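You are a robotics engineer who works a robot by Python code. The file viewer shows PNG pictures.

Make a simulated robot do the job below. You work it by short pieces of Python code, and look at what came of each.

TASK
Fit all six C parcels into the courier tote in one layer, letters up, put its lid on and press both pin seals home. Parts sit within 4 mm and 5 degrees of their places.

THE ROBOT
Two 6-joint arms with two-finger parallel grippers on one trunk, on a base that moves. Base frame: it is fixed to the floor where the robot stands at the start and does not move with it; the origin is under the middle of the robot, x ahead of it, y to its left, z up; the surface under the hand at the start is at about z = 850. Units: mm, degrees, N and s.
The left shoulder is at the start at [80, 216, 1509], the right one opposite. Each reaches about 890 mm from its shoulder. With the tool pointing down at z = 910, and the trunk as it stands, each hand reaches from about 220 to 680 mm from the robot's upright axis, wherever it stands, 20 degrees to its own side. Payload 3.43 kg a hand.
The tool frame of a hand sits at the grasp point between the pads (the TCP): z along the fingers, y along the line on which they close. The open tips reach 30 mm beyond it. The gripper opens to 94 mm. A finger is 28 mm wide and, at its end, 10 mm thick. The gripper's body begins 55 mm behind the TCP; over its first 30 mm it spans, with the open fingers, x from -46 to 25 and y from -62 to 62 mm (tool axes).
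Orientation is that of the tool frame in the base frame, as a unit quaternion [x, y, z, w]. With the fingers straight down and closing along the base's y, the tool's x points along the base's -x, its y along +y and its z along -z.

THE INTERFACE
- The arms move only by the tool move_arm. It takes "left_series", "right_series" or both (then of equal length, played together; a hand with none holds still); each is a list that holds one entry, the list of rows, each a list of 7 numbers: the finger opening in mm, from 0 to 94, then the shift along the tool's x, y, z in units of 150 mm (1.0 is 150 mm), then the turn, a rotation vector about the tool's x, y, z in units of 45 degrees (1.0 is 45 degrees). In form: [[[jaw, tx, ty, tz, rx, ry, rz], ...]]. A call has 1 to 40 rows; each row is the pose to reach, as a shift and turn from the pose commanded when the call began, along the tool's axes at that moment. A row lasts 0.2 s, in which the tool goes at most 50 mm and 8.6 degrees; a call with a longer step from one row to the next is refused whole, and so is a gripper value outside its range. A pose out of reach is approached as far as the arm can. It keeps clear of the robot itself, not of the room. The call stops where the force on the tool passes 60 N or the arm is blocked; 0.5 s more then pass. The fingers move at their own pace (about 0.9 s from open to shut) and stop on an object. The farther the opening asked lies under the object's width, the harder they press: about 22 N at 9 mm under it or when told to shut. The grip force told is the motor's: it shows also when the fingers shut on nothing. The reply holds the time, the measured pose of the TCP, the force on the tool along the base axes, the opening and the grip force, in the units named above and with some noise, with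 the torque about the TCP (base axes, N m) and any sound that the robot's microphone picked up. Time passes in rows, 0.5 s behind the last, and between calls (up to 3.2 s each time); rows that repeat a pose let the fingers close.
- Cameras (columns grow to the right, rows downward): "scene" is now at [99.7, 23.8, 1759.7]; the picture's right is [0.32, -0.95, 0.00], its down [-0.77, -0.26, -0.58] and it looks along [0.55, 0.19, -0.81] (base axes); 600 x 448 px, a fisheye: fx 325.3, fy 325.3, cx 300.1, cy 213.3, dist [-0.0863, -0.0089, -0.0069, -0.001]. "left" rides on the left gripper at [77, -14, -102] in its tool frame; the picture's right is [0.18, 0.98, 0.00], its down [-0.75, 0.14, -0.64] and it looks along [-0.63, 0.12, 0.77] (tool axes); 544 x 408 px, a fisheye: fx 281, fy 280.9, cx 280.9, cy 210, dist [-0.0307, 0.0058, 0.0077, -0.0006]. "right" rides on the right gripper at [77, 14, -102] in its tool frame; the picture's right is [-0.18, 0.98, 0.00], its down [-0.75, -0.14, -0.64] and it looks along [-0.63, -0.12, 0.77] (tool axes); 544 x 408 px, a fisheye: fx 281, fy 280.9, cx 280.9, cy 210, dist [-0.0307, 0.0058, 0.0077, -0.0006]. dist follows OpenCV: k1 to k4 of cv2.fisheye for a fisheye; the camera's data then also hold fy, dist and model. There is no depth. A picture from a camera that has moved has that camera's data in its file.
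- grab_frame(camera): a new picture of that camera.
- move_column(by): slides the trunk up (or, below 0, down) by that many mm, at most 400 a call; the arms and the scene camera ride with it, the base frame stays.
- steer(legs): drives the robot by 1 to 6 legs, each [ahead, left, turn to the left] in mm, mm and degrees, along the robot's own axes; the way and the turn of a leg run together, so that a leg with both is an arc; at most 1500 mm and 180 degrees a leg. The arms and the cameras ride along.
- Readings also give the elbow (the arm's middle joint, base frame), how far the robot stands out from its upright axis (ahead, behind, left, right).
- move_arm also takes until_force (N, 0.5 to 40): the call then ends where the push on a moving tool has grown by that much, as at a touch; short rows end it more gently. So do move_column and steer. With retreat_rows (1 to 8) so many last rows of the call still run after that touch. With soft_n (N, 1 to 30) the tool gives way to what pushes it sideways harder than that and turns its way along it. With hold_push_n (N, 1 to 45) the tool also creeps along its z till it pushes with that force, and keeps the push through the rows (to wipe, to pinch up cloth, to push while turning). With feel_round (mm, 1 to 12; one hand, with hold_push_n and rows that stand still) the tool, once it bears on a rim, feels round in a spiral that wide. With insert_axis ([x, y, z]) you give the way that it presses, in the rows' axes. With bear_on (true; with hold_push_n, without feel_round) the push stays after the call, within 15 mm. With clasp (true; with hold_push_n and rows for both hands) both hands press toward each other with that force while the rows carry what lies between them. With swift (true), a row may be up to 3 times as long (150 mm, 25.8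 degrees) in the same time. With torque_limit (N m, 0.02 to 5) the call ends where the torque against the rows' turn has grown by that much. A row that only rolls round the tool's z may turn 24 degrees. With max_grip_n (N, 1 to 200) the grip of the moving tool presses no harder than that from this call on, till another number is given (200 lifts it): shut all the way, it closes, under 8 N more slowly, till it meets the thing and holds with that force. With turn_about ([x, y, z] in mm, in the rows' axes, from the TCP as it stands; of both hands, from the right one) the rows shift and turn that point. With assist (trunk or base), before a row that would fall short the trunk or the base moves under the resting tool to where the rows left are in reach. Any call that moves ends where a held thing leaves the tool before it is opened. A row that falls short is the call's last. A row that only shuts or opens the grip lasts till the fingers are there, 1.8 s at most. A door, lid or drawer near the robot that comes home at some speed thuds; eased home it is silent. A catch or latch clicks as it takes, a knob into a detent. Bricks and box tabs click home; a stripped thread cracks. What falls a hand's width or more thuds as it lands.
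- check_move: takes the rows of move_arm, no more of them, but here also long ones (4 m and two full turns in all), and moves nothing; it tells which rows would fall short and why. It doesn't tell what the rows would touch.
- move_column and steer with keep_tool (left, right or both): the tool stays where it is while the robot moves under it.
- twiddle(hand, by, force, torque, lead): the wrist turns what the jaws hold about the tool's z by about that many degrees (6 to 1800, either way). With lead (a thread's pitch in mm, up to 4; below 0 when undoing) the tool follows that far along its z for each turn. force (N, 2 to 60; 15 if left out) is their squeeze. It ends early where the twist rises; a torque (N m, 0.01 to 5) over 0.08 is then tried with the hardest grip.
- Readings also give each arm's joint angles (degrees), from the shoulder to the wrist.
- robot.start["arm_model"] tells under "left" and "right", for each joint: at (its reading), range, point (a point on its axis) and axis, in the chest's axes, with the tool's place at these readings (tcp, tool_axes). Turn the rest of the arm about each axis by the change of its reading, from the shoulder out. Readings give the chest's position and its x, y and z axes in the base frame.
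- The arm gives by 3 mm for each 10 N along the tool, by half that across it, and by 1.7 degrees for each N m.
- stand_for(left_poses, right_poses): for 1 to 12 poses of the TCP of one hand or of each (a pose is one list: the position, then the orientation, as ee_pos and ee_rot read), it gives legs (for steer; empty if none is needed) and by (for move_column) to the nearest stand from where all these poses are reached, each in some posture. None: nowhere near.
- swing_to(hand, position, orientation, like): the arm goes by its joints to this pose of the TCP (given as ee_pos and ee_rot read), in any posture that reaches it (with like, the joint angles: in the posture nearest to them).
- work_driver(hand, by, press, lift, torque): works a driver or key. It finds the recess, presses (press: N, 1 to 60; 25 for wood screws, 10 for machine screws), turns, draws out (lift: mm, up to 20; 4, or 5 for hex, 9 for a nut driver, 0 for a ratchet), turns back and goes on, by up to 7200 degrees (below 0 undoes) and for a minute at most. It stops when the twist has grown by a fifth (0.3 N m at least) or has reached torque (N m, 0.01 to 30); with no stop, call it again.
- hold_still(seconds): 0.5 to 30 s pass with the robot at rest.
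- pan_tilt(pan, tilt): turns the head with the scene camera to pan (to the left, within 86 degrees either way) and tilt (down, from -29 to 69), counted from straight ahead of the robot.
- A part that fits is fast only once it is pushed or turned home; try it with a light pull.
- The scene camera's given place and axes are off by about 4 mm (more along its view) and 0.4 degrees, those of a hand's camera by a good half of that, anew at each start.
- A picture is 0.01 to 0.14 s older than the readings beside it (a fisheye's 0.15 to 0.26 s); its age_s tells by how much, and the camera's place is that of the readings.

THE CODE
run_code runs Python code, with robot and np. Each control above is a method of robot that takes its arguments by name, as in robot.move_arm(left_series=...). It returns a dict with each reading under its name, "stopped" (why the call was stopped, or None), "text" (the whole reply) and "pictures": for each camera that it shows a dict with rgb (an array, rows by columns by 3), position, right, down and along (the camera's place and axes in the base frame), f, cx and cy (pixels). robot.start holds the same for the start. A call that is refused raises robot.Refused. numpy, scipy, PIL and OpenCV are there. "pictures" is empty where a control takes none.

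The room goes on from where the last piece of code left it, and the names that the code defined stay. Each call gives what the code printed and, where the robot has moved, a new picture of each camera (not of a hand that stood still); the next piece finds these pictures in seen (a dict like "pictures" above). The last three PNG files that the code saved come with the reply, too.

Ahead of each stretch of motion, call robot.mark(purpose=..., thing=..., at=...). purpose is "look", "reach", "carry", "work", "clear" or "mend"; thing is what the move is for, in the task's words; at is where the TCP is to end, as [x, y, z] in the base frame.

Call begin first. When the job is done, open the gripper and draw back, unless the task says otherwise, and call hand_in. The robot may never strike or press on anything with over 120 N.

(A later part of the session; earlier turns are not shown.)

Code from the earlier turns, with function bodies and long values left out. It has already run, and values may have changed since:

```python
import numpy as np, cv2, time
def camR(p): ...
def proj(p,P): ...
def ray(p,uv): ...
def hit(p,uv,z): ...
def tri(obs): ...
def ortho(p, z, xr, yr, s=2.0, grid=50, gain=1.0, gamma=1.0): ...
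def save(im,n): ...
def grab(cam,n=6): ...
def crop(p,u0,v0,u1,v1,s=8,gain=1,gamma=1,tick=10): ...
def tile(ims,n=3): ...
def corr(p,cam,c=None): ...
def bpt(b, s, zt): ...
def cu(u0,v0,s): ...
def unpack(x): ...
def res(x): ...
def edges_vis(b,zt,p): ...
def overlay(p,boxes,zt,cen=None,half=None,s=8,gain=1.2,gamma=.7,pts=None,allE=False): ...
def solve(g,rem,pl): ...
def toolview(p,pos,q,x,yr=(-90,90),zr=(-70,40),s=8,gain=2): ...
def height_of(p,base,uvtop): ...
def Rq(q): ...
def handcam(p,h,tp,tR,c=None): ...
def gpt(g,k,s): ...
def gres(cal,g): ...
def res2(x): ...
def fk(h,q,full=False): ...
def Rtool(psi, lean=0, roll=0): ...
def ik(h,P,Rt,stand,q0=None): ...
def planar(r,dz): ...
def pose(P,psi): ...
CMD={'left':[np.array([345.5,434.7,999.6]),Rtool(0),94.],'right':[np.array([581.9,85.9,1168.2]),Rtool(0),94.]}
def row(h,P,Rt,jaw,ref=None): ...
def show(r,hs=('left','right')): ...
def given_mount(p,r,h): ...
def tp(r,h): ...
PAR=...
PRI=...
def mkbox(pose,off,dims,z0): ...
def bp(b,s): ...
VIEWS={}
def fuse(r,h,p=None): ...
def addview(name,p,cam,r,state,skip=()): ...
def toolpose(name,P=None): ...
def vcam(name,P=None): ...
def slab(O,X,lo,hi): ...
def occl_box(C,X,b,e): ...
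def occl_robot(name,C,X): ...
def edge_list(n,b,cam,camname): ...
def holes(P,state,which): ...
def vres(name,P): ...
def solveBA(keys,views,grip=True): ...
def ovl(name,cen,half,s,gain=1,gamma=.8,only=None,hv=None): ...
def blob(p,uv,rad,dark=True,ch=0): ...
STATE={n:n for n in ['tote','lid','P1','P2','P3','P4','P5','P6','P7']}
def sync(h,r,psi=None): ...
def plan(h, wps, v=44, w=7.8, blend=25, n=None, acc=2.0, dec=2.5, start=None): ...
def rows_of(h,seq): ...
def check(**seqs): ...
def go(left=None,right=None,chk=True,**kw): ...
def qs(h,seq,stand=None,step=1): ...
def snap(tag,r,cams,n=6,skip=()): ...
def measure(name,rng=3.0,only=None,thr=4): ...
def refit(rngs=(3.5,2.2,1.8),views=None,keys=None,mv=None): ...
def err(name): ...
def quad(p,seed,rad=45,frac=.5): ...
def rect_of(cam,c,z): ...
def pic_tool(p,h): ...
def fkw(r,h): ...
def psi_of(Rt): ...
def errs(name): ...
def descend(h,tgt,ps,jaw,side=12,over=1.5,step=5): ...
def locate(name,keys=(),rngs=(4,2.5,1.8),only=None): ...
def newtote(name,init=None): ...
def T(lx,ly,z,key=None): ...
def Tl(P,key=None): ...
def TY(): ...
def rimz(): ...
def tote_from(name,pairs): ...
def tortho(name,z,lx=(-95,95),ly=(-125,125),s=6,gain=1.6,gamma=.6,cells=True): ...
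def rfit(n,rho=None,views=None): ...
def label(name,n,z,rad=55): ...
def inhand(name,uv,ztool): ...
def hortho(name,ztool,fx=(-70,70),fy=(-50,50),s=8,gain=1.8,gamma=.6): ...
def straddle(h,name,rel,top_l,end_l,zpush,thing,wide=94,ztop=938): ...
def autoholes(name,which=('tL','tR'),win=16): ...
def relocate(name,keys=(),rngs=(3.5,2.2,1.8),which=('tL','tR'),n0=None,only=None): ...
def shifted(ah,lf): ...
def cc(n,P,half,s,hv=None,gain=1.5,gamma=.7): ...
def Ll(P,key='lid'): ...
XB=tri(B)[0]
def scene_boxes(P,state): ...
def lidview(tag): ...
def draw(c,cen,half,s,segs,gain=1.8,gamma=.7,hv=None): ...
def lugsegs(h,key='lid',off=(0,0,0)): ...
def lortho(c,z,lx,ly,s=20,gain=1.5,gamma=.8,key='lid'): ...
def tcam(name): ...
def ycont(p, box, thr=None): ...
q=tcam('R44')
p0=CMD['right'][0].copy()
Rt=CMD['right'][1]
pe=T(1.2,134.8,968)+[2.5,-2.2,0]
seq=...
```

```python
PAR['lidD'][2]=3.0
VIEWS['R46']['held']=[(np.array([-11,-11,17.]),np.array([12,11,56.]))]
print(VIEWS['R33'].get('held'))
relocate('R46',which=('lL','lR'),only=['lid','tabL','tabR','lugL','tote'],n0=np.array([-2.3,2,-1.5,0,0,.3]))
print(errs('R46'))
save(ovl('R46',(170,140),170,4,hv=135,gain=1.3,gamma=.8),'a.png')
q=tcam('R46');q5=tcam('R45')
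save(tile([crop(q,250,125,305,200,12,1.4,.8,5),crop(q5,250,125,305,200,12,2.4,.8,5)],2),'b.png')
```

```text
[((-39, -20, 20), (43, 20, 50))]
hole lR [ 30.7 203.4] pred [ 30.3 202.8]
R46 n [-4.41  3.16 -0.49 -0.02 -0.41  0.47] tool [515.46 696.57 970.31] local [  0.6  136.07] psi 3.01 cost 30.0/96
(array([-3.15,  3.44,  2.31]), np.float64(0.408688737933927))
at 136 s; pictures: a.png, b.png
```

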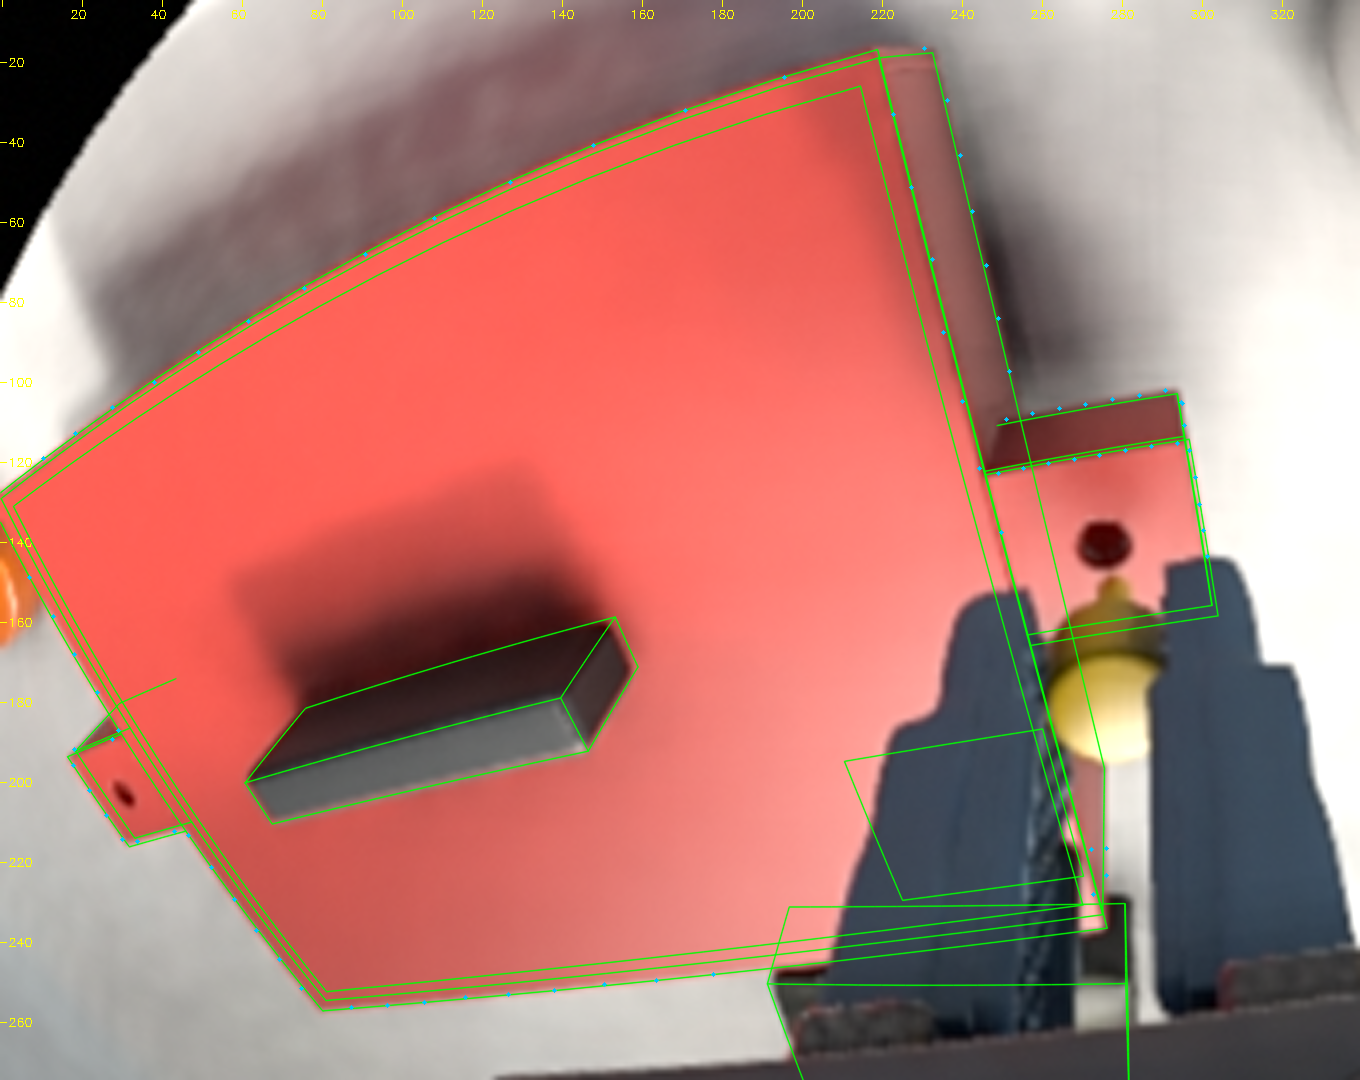

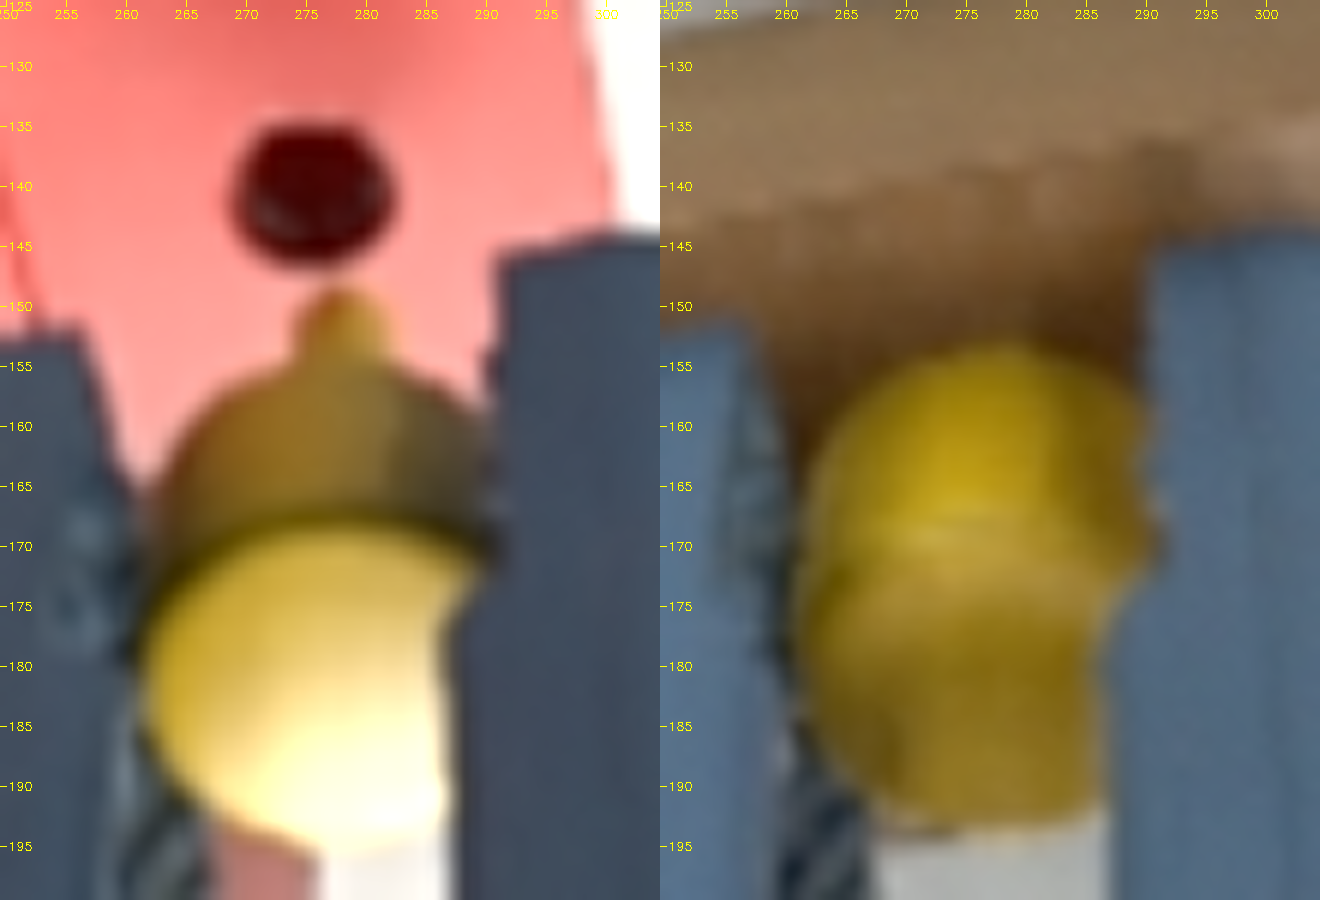

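```python
print('top',[hit(q,np.array((277.7,181.3)),-d).round(2) for d in (17,18,19,20)])
print('top far edge',[hit(q,np.array((278,195.7)),-d).round(2) for d in (17,18,19,20)])
print('bottom near edge',[hit(q,np.array((278,154.8)),-d).round(2) for d in (30,31,32,33)])
print('tip centre',[hit(q,np.array((277.9,152.0)),-d).round(2) for d in (46,48,50,52)])
hc=blob(q,(275.5,140.5),9);print(hc)
Pt,Rt_=toolpose('R46');dz=Pt[2]-(rimz()+3);print('dz',dz,Rt_[:,2])
print('hole in tool',[hit(q,hc,-d).round(2) for d in (dz-1,dz,dz+1)])
c=vcam('R46');print('hole local',Tl(hit(c,hc,rimz()+3)))
tipw=lambda t:Pt+Rt_@np.array([-t[0],t[1],t[2]])
print('axis point local',Tl(tipw((-0.3,-0.1,50))))
save(tile([lortho(c,rimz()+3,(-20,20),(114,154),16,1.3,.8,key=STATE['tote']),hortho('R46',18.5,(-20,20),(-20,20),16,gain=1.3,gamma=.8)],2),'a.png')
```

```text
top [array([ -1.14,  -0.02, -17.  ]), array([ -0.48,  -0.16, -18.  ]), array([  0.18,  -0.3 , -19.  ]), array([  0.84,  -0.44, -20.  ])]
top far edge [array([  7.98,  -1.64, -17.  ]), array([  8.72,  -1.79, -18.  ]), array([  9.46,  -1.95, -19.  ]), array([ 10.2,  -2.1, -20. ])]
bottom near edge [array([ -9.42,   1.61, -30.  ]), array([ -8.89,   1.5 , -31.  ]), array([ -8.36,   1.38, -32.  ]), array([ -7.82,   1.27, -33.  ])]
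tip centre [array([ -2.78,   0.1 , -46.  ]), array([ -1.74,  -0.13, -48.  ]), array([ -0.69,  -0.35, -50.  ]), array([  0.35,  -0.57, -52.  ])]
[275.67 140.93]
dz 65.38310942103442 [ 0.01  0.01 -1.  ]
hole in tool [array([ -1.65,  -1.81, -64.38]), array([ -1.17,  -1.92, -65.38]), array([ -0.7 ,  -2.03, -66.38])]
hole local [ -0.15 134.64]
axis point local [  0.62 136.35]
at 136 s; pictures: a.png
```

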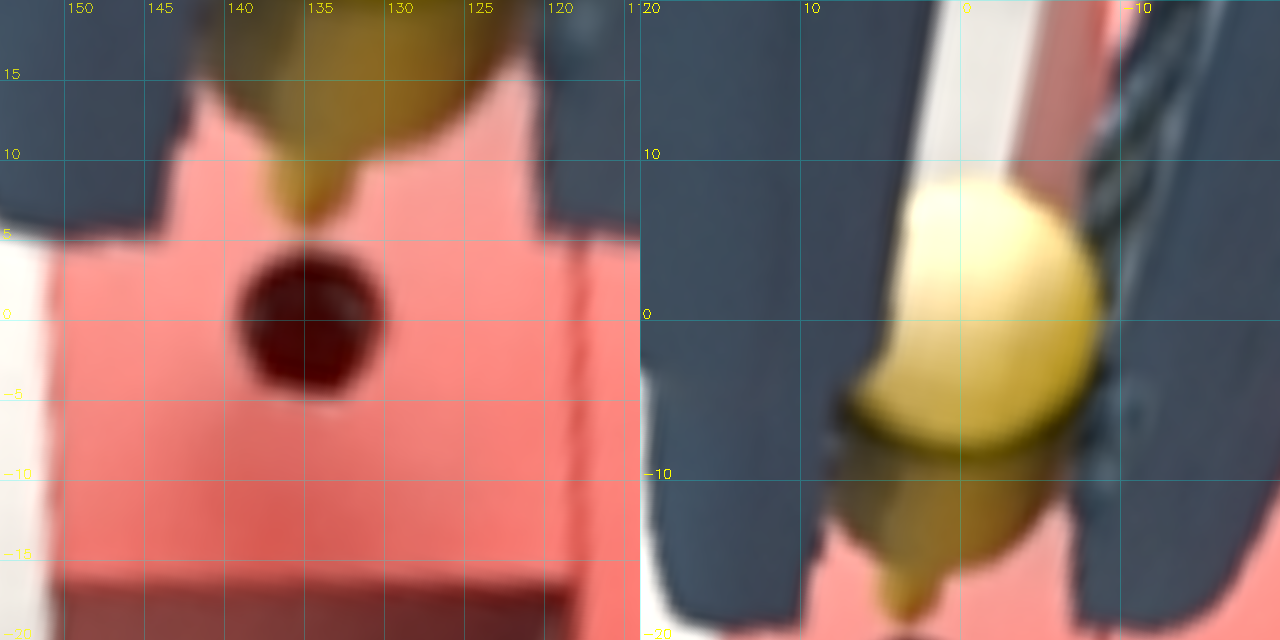

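```python
p0=CMD['right'][0].copy();Rt=CMD['right'][1]
d=T(-.9,-1.4,0)-T(0,0,0)
p1=p0+d+[0,0,-5];p2=p0+d;p2[2]=934.5
robot.mark(purpose='carry',thing='pin seal',at=[float(p2[0]),float(p2[1]),937.])
seq=plan('right',[(p1,Rt,4,2),(p2,Rt,4)],v=3.6,acc=1,dec=2)
print([round(float(s[0][2]),1) for s in seq])
r=go(right=seq,until_force=4)
PLINE=p2.copy()
snap('47',r,['right'])
VIEWS['R47']['held']=VIEWS['R46']['held']
relocate('R47',which=('lR',),only=['lid','tabL','tabR','lugL','tote'],n0=PAR['n_R46'].copy())
save(crop(VIEWS['R47']['p'],200,90,360,230,7,1.4,.8,tick=10),'a.png')
```

```text
[966.3, 962.9, 959.4, 955.8, 952.3, 948.7, 945.2, 941.6, 938.1, 935.4, 934.5]
check: every row is in reach {'right': 11}
t 139.0 stopped: stopped in row 11 (right hand): the force on the tool changed by as much as was asked; the commanded pose now lies on the row's line, as far along as the tool got base [150.0, 455.8, 25.0] chest [151.7, 455.5, 1460.0]
  right [518.2, 691.4, 938.1] psi 2.52 z-axis [-0.    0.01 -1.  ] F [0.0, -0.1, 0.4] T [-0.02, -0.03, -0.02] gap 16.6 22.2 q [-38.0, 14.7, 0.0, 86.4, 0.2, -100.7, 60.5]
  extra {"right joints allow a turn about the tool's z of": [110.0, -230.0], 'stopped in row 11 (right hand)': "the force on the tool changed by as much as was asked; the commanded pose now lies on the row's line, as far along as the tool got"}
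  cmd right [518.2 691.4 938.1] err [0. 0. 0.]
  text: ["right joints allow a turn about the tool's z of: [110.0, -230.0]", "stopped in row 11 (right hand): the force on the tool changed by as much as was asked; the commanded pose now lies on the row's line, as far along as the tool got"]
hole lR [ 15.9 225. ] pred [ 15.5 224.3]
R47 n [-4.83  2.11  0.64  0.28 -0.44  0.41] tool [513.82 694.64 938.59] local [ -1.12 134.21] psi 2.94 cost 21.7/69
at 139 s; pictures: scene, right, a.png
```

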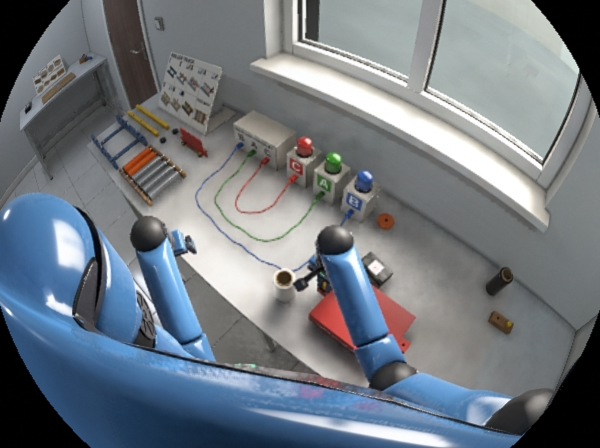

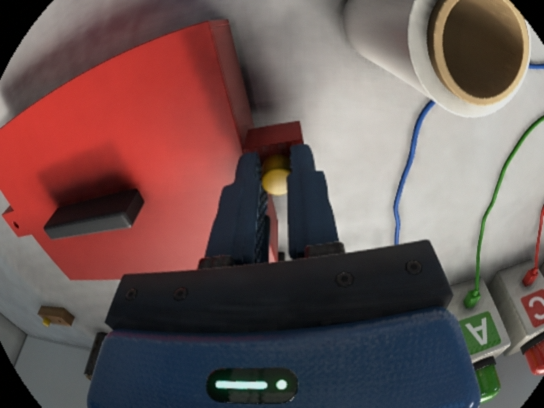

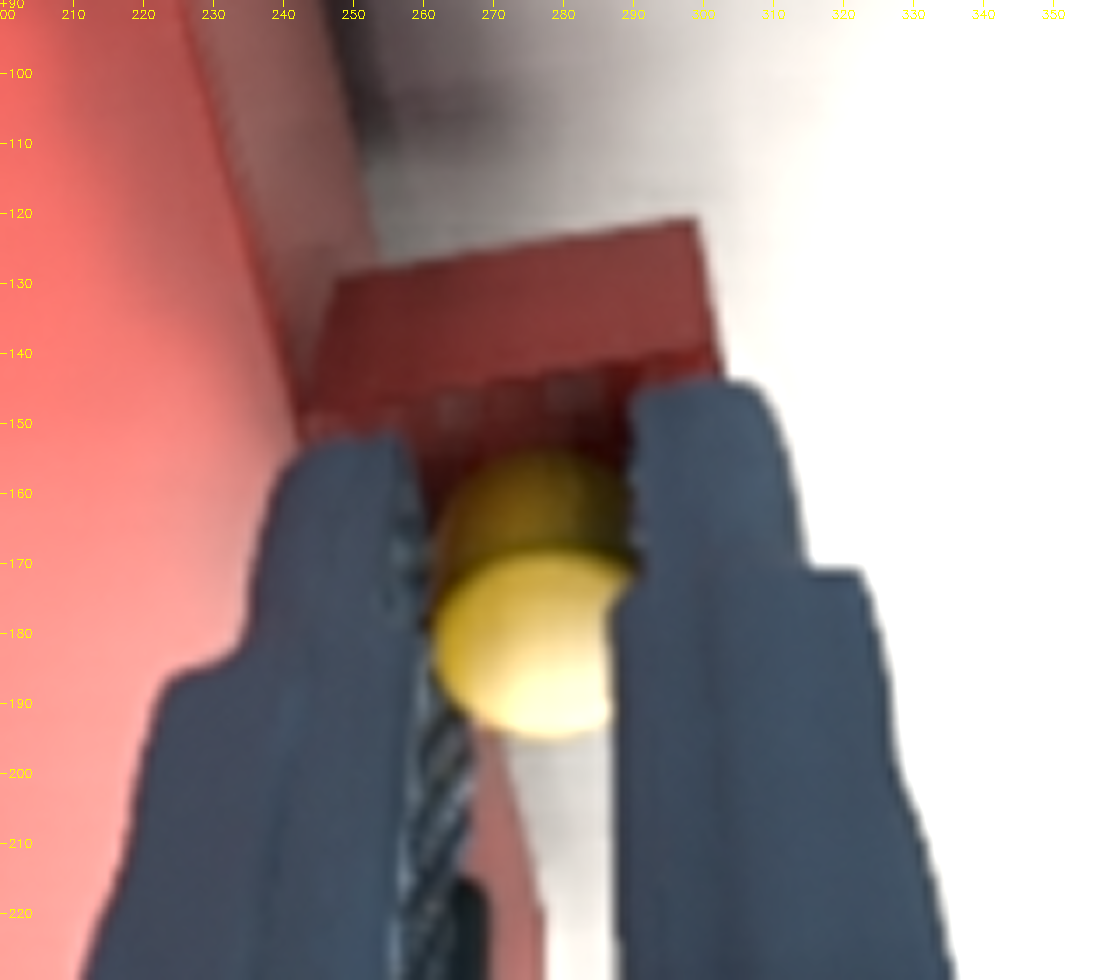

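```python
CMD['right'][0]=np.array([PLINE[0],PLINE[1],937.0]);p0=CMD['right'][0].copy();Rt=CMD['right'][1]
robot.mark(purpose='work',thing='pin seal',at=[float(p0[0]),float(p0[1]),935.])
seq=[(p0+[0,0,-z],Rt,4) for z in (1.5,3,4.5,6,7,8)]
r=go(right=seq,until_force=20)
snap('48',r,['right'])
VIEWS['R48']['held']=VIEWS['R46']['held']
relocate('R48',which=('lR',),only=['lid','tabL','tabR','lugL','tote'],n0=PAR['n_R47'].copy())
save(crop(VIEWS['R48']['p'],200,90,360,230,7,1.4,.8,tick=10),'a.png')
```

```text
check: every row is in reach {'right': 6}
t 140.5 stopped: None base [150.0, 455.8, 25.0] chest [151.2, 454.2, 1460.0]
  right [518.2, 691.5, 938.0] psi 2.41 z-axis [ 0.  0. -1.] F [2.1, -1.5, 18.7] T [-0.36, 0.09, 0.01] gap 16.6 21.8 q [-38.1, 15.0, 0.0, 85.8, 0.1, -100.6, 60.5]
  extra {"right joints allow a turn about the tool's z of": [110.0, -230.0]}
  cmd right [517.77 691.69 929.  ] err [ 0.43 -0.19  9.  ]
  text: ["right joints allow a turn about the tool's z of: [110.0, -230.0]"]
hole lR [ 16.3 224.5] pred [ 17.1 224.5]
R48 n [-4.57  2.81  0.92  0.35 -0.41  0.46] tool [513.82 694.72 938.61] local [ -1.12 134.29] psi 2.94 cost 21.5/67
at 141 s; pictures: scene, a.png
```

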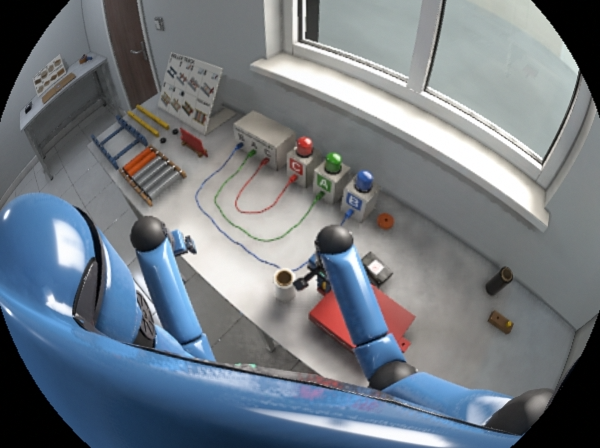

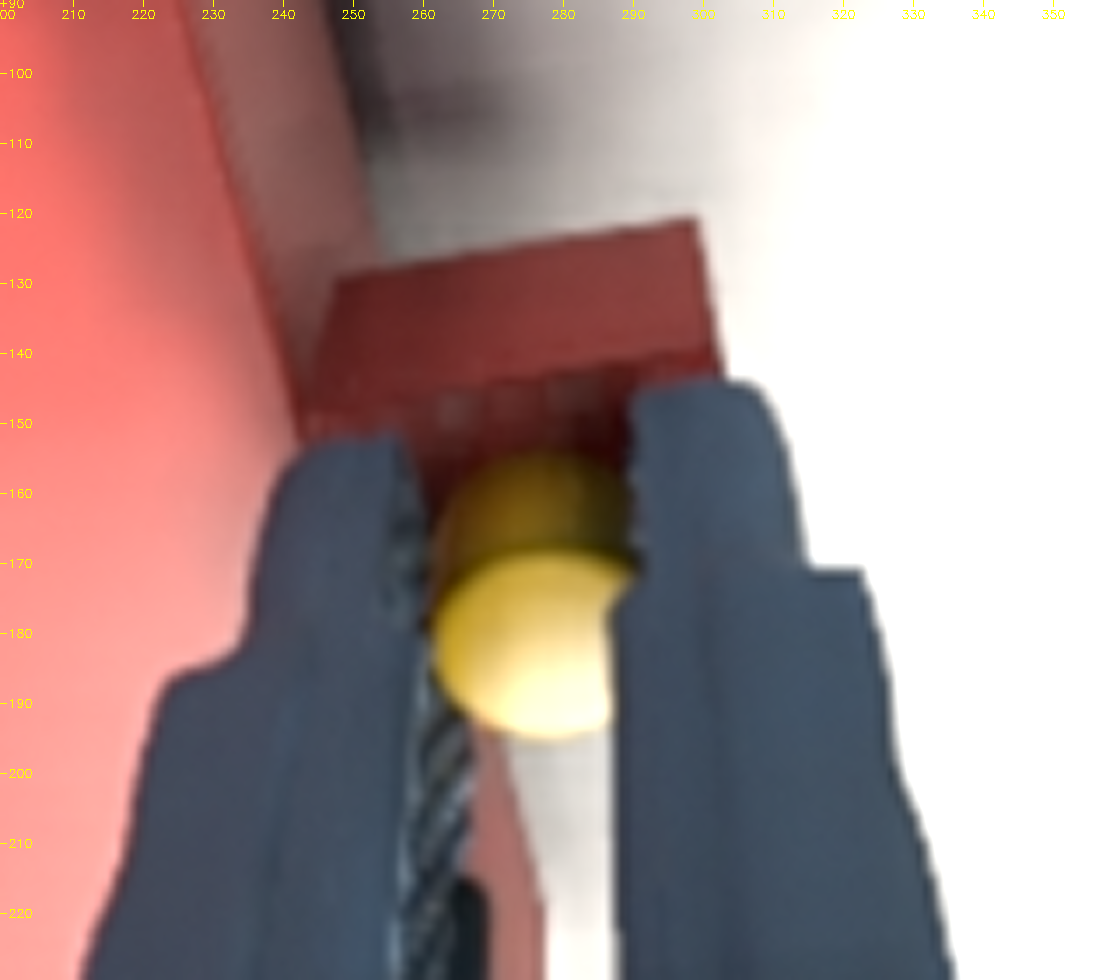

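```python
print(r['text'][-400:])
_sb2=scene_boxes
def scene_boxes(P,state):
    o=_sb2(P,state)
    if 'hold' in P: o['hold']=mkbox(P['hold'],(0,0),P['holdD'],P['zt'][0])
    return o
PAR['hold']=np.array([804.5,171.4,4.3]);PAR['holdD']=np.array([35,98.,23])
PRI['n_R44']=(np.zeros(6),[1.5,1.5,1.5,.15,.15,.3])
VIEWS['R44']['held']=[(np.array([-11,-11,17.]),np.array([11,11,32.])),(np.array([-11,-61,17.]),np.array([11,-40,32.]))]
vs=['R44','R14','R1','R0']
for rng in (4,2.5,1.8):
    for v in vs: measure(v,rng,['hold'])
    s=solveBA(['hold','holdD','n_R44'],vs,False)
print(PAR['hold'],PAR['holdD'],PAR['n_R44'],toolpose('R44')[0])
save(tile([ovl('R44',(235,160),100,6,hv=55,gain=2.2,gamma=.8,only=['hold']),ovl('R14',(470,60),74,8,hv=50,gain=1.8,gamma=.8,only=['hold'])],1),'a.png')
```

```text
-100.6, 60.5]
right_elbow: [372.6, 409.3, 1114.7]
right joints allow a turn about the tool's z of: [110.0, -230.0]
trunk travel left (down, up): [-791.0, 49.0]
robot x, y, heading: [150.0, 455.8, 25.0]
stands out: [485.0, 364.0, 494.0, 354.0]
chest position: [151.2, 454.2, 1460.0]
chest axes: [[0.9068, 0.4215, 0.0013], [-0.4215, 0.9068, 0.0004], [-0.001, -0.0009, 1.0]]
head pan, tilt: [18.8, 54.5]
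[804.33 171.1    4.41] [ 36.17 100.06  21.97] [ 0.64  0.63  1.69  0.   -0.01 -0.14] [803.36 197.09 905.54]
at 141 s; pictures: a.png
```

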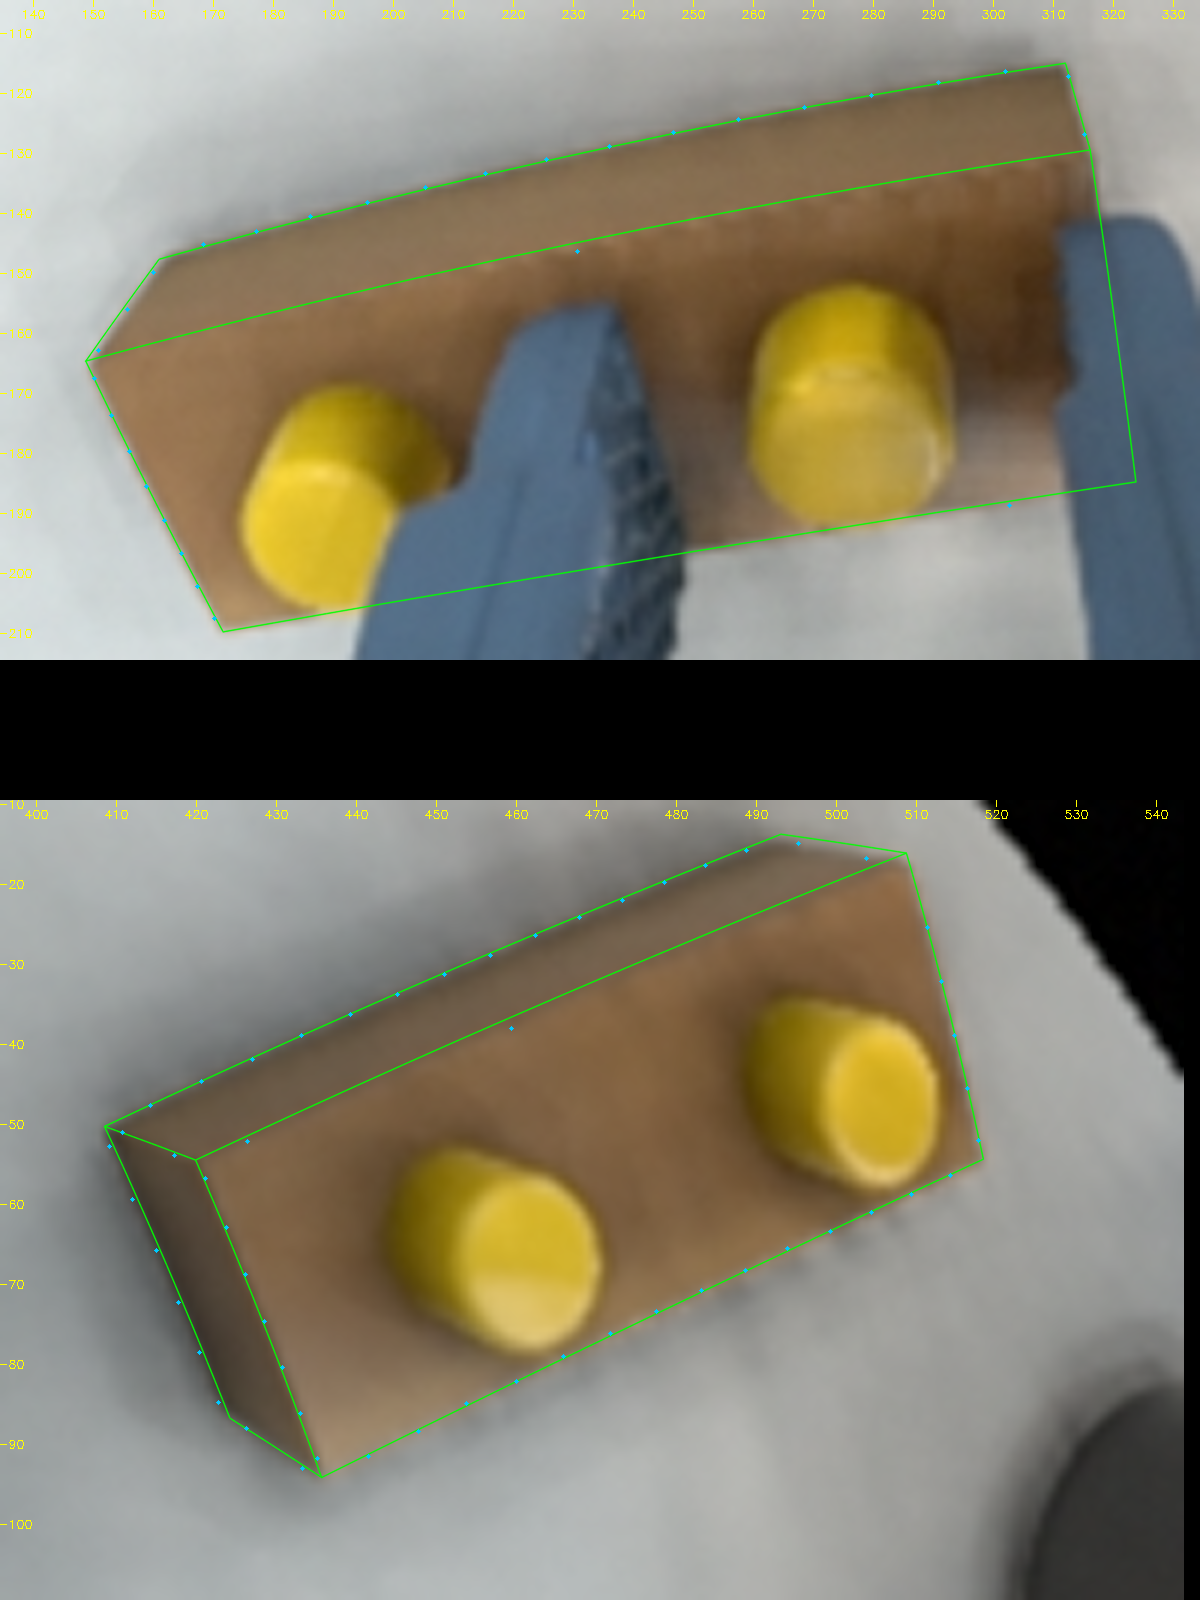

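```python
def circ(C,rad,n=24,col=(0,255,0),Rm=np.eye(3)):
    a=np.linspace(0,2*np.pi,n+1);P=np.array(C)+np.stack([rad*np.cos(a),rad*np.sin(a),0*a],1)@Rm.T
    return [(P[i],P[i+1],col) for i in range(n)]
ims=[]
for n,half,s in (('R44',27,12),('R14',27,12)):
    c=vcam(n)
    for sy in (25,-25):
        C=T(0,sy,872.45,'hold');sg=circ(C,9)+circ(C+[0,0,14],9,col=(255,0,255))
        ims.append(draw(c,proj(c,C+[0,0,7]),half,s,sg,gain=2,gamma=.8))
save(tile(ims,2),'a.png')
c=vcam('R48');C=T(0,134.6,rimz()+3)
sg=circ(C,9)+circ(C+[0,0,14],9,col=(255,0,255))
key=STATE['tote']
tab=[(T(-16.05,118.35,rimz()+3),T(-16.05,150.9,rimz()+3),(0,255,255)),(T(-16.05,118.35,rimz()-22),T(-16.05,150.9,rimz()-22),(0,255,255)),(T(-16.05,150.9,rimz()+3),T(-16.05,150.9,rimz()-22),(0,255,255))]
q=tcam('R46');sg2=circ((0,-.2,-33),9)+circ((0,-.2,-19),9,col=(255,0,255))+circ((0,-.2,-51),2.5)
save(tile([draw(c,(275,158),42,8,sg+tab,gain=2,gamma=.7),draw(q,(275,158),42,8,sg2,gain=1.4,gamma=.8)],2),'b.png')
```

```text
at 141 s; pictures: a.png, b.png
```

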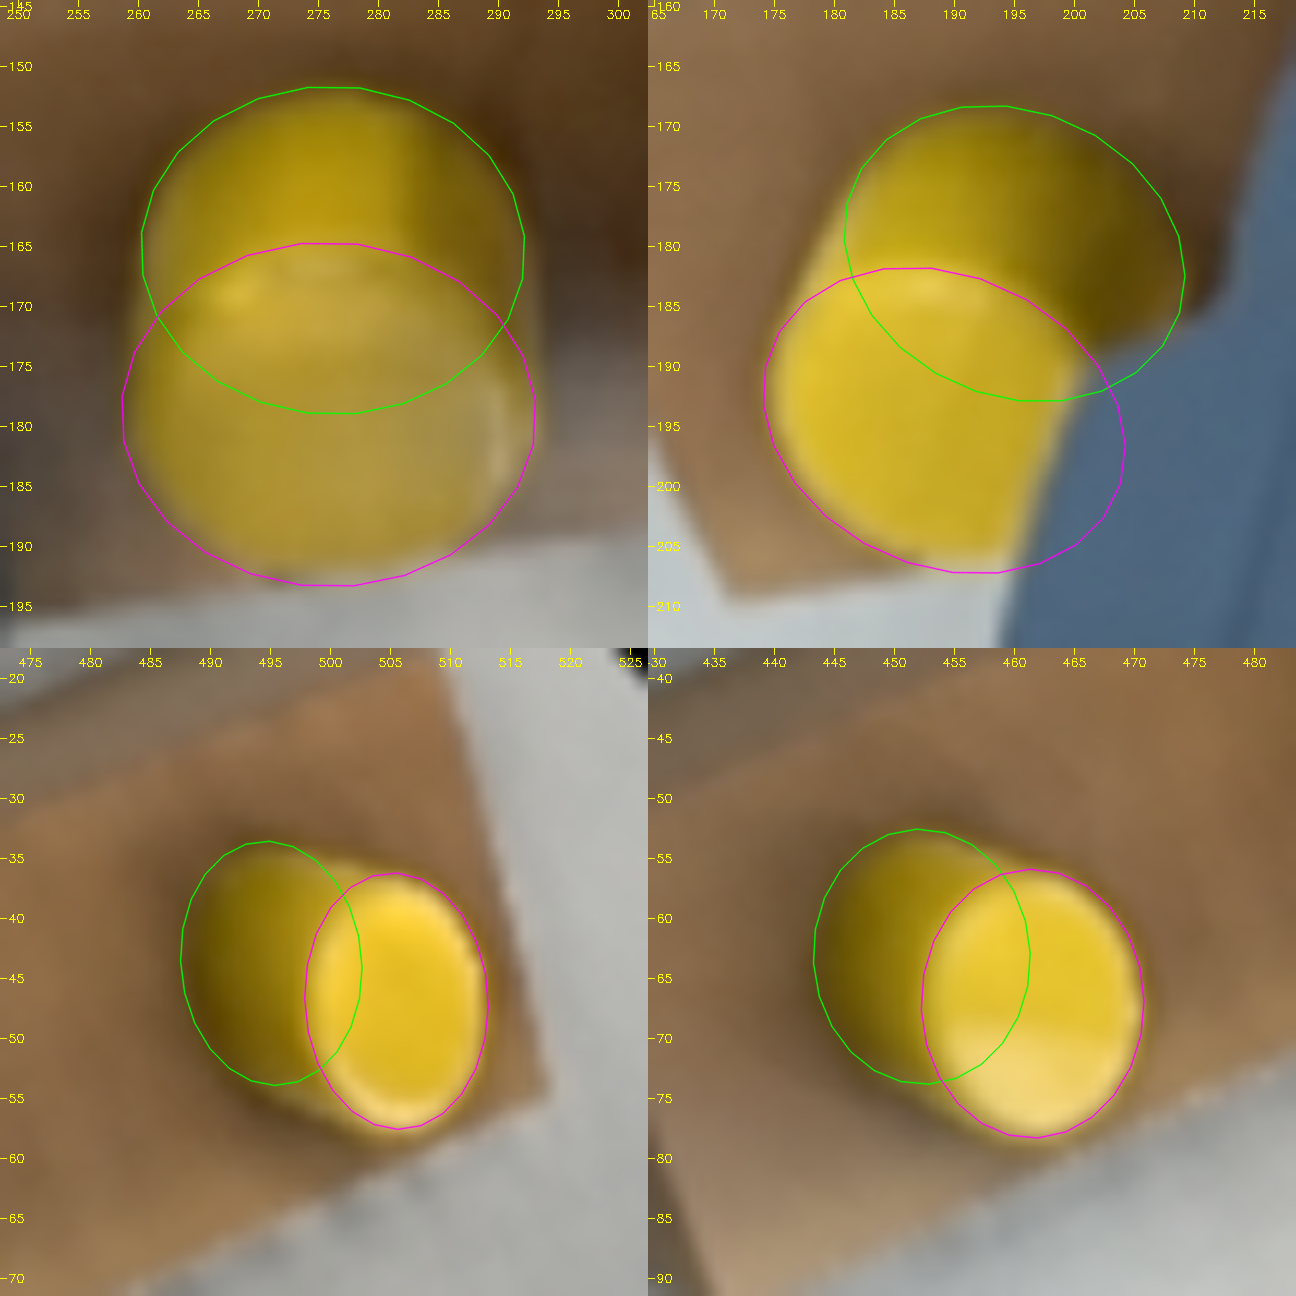

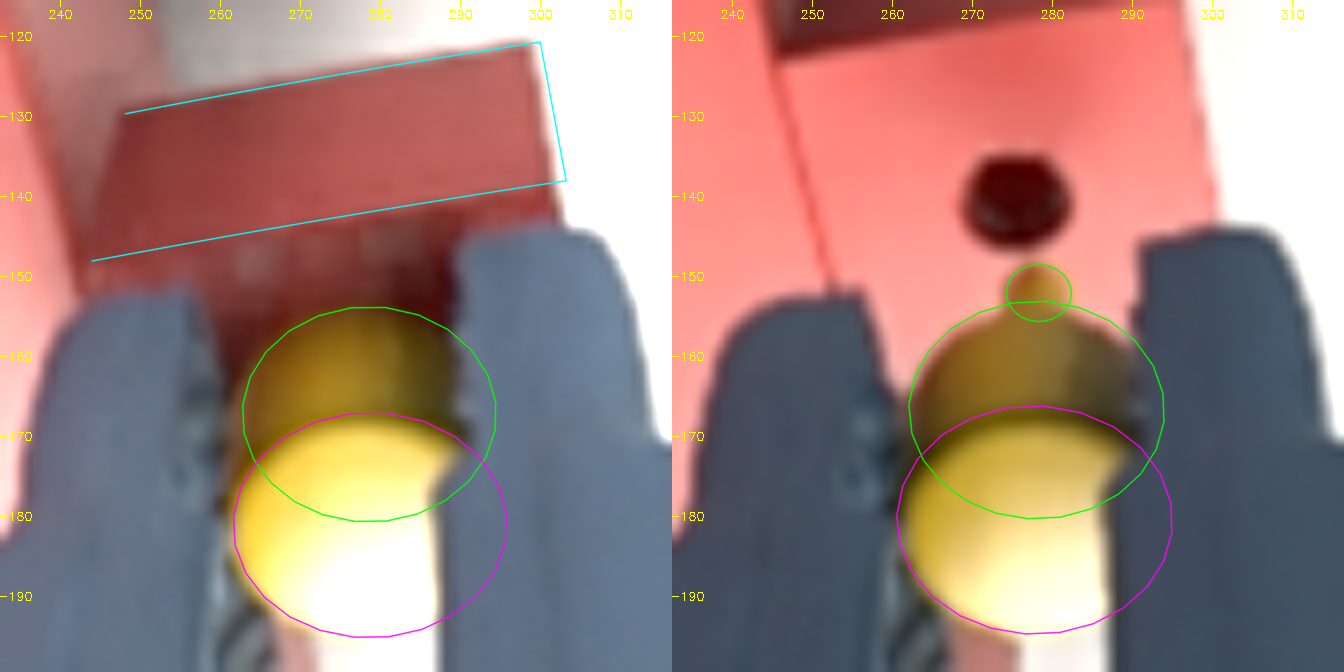

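```python
p0=CMD['right'][0].copy();Rt=CMD['right'][1]
robot.mark(purpose='work',thing='pin seal',at=[float(p0[0]),float(p0[1]),940.])
seq=[(np.r_[p0[:2],z],Rt,4) for z in (934,938,940,941)]
r=go(right=seq)
snap('49',r,['right'])
VIEWS['R49']['held']=VIEWS['R46']['held']
relocate('R49',which=('lR',),only=['lid','tabL','tabR','lugL','tote'],n0=PAR['n_R48'].copy())
save(tile([crop(VIEWS[v]['p'],230,110,320,200,7,2,.7,tick=10) for v in ('R48','R49')],2),'a.png')
```

```text
check: every row is in reach {'right': 4}
t 141.6 stopped: None base [150.0, 455.8, 25.0] chest [152.1, 456.0, 1459.9]
  right [517.2, 690.9, 941.7] psi 2.52 z-axis [-0.    0.01 -1.  ] F [0.8, -0.1, -0.5] T [-0.01, -0.07, 0.01] gap 16.6 22.0 q [-38.0, 14.5, 0.0, 87.5, 0.2, -101.4, 60.4]
  extra {"right joints allow a turn about the tool's z of": [110.0, -230.0]}
  cmd right [517.77 691.69 941.  ] err [-0.57 -0.79  0.7 ]
  text: ["right joints allow a turn about the tool's z of: [110.0, -230.0]"]
hole lR [ 17.3 223.5] pred [ 17.7 222.7]
R49 n [-4.15  2.38 -0.08  0.33 -0.41  0.37] tool [513.81 694.04 941.7 ] local [ -1.16 133.61] psi 2.94 cost 18.7/69
at 142 s; pictures: scene, right, a.png
```

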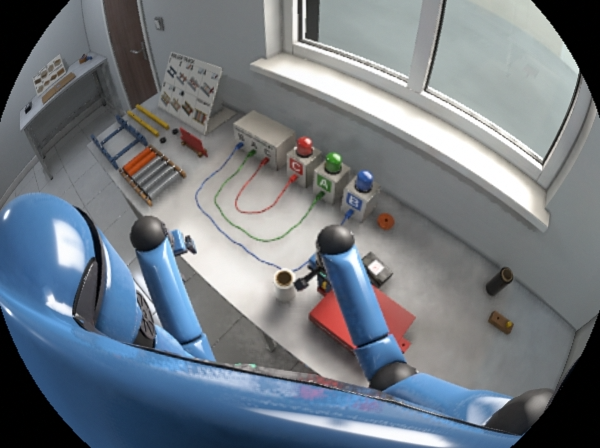

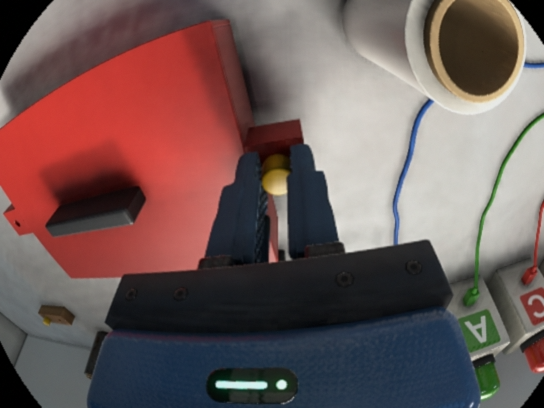

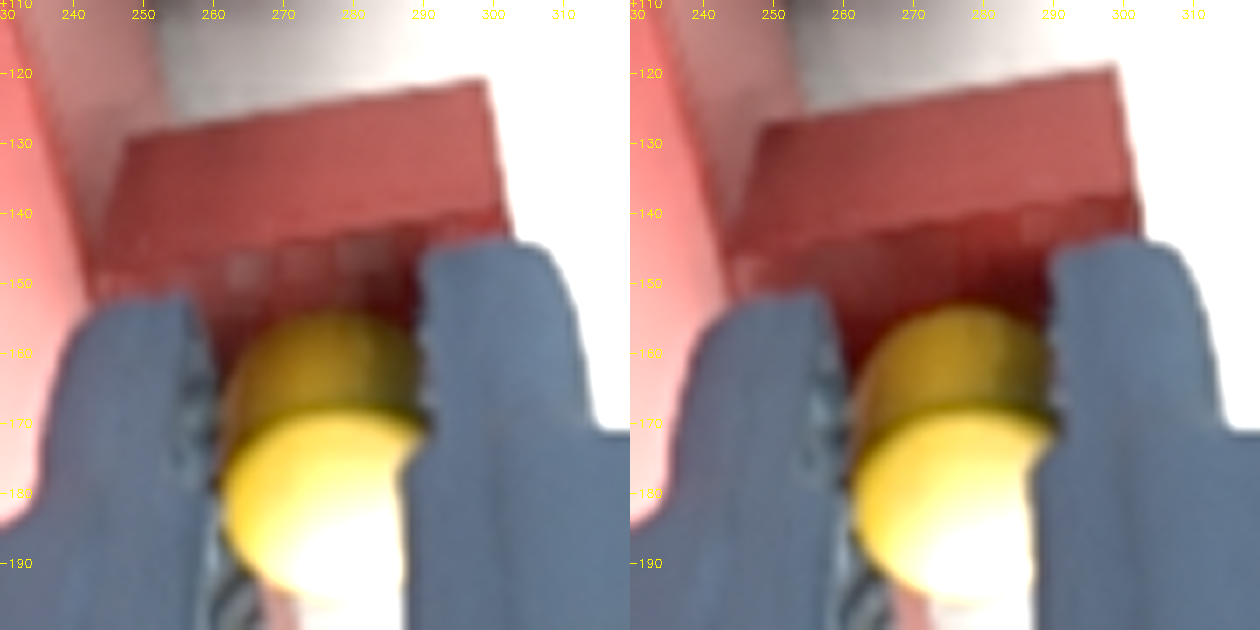

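```python
p0=CMD['right'][0].copy();Rt=CMD['right'][1]
robot.mark(purpose='work',thing='pin seal',at=[float(p0[0]),float(p0[1]),936.])
xy=p0[:2]+[0.4,0.4]
seq=[(np.r_[xy,z],Rt,4) for z in (938,935,932,929,926,923.5,921.5)]
r=go(right=seq,until_force=36)
snap('50',r,['right'])
VIEWS['R50']['held']=VIEWS['R46']['held']
relocate('R50',which=('lR',),only=['lid','tabL','tabR','lugL','tote'],n0=PAR['n_R48'].copy())
save(tile([crop(VIEWS[v]['p'],230,110,320,200,7,2,.7,tick=10) for v in ('R48','R50')],2),'a.png')
```

```text
check: every row is in reach {'right': 7}
t 143.4 stopped: None base [150.1, 455.8, 25.0] chest [147.8, 452.4, 1460.2]
  right [516.6, 692.5, 936.8] psi 2.64 z-axis [ 0.  0. -1.] F [-0.3, -5.7, 33.6] T [-0.56, 0.02, 0.01] gap 16.6 21.8 q [-38.0, 15.4, 0.0, 85.1, 0.1, -100.6, 60.4]
  extra {"right joints allow a turn about the tool's z of": [110.0, -230.0]}
  cmd right [518.17 692.09 921.5 ] err [-1.57  0.41 15.3 ]
  text: ["right joints allow a turn about the tool's z of: [110.0, -230.0]"]
hole lR [ 16.7 224.2] pred [ 16.4 223.9]
R50 n [-4.27  1.55  0.92  0.4  -0.51  0.35] tool [513.61 694.67 938.32] local [ -1.32 134.25] psi 2.92 cost 21.8/69
at 143 s; pictures: scene, right, a.png
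```

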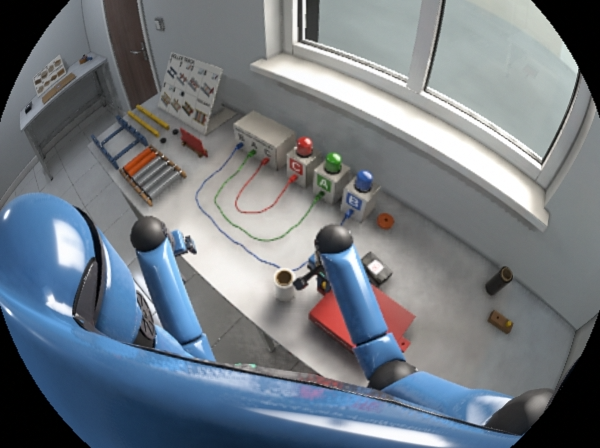

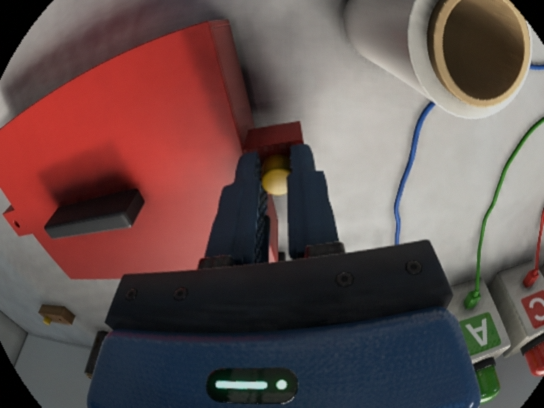

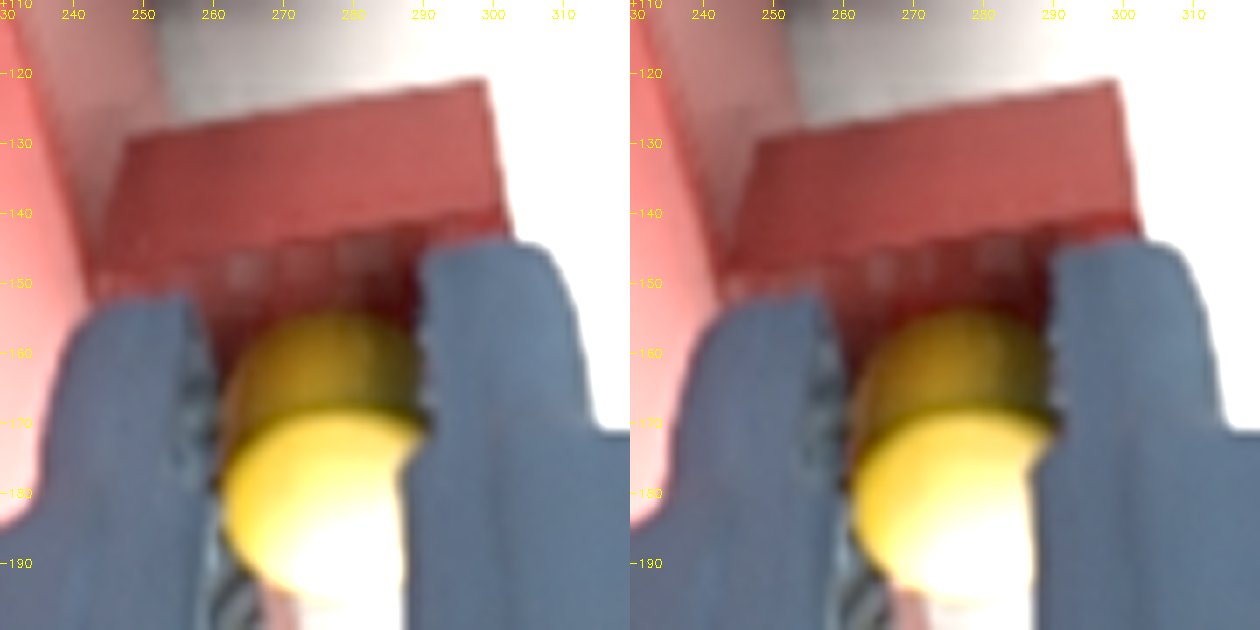

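```python
print([k for k in r if k not in ('pictures','text')])
p0=CMD['right'][0].copy();Rt=CMD['right'][1]
robot.mark(purpose='work',thing='pin seal',at=[float(p0[0]),float(p0[1]),939.5])
seq=[(np.r_[p0[:2],z],Rt,4) for z in (928,934,938,940)]
r=go(right=seq)
snap('51',r,['right'])
VIEWS['R51']['held']=VIEWS['R46']['held']
relocate('R51',which=('lR',),only=['lid','tabL','tabR','lugL','tote'],n0=PAR['n_R48'].copy())
save(tile([crop(VIEWS[v]['p'],230,110,320,200,7,2,.7,tick=10) for v in ('R50','R51')],2),'a.png')
```

```text
['stopped', 't', 'left_ee_pos', 'left_ee_rot', 'left_wrist_force', 'left_torque', 'left_finger_gap', 'left_finger_force', 'left_joint angles', 'left_elbow', 'right_ee_pos', 'right_ee_rot', 'right_wrist_force', 'right_torque', 'right_finger_gap', 'right_finger_force', 'right_joint angles', 'right_elbow', "right joints allow a turn about the tool's z of", 'trunk travel left (down, up)', 'robot x, y, heading', 'stands out', 'chest position', 'chest axes', 'head pan, tilt']
check: every row is in reach {'right': 4}
t 144.5 stopped: None base [150.0, 455.9, 25.0] chest [152.5, 455.8, 1459.8]
  right [517.5, 693.1, 941.6] psi 2.64 z-axis [-0.    0.01 -1.  ] F [1.7, -2.0, -1.5] T [-0.08, -0.12, -0.02] gap 16.6 21.6 q [-38.1, 14.8, 0.0, 86.7, 0.3, -101.4, 60.5]
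  extra {"right joints allow a turn about the tool's z of": [110.0, -230.0]}
  cmd right [518.17 692.09 940.  ] err [-0.67  1.01  1.6 ]
  text: ["right joints allow a turn about the tool's z of: [110.0, -230.0]"]
hole lR [ 17.2 223.6] pred [ 17.  222.2]
R51 n [-4.64  1.43 -1.05  0.22 -0.57  0.29] tool [513.81 694.92 939.89] local [ -1.12 134.5 ] psi 2.87 cost 21.7/74
at 145 s; pictures: scene, right, a.png
```

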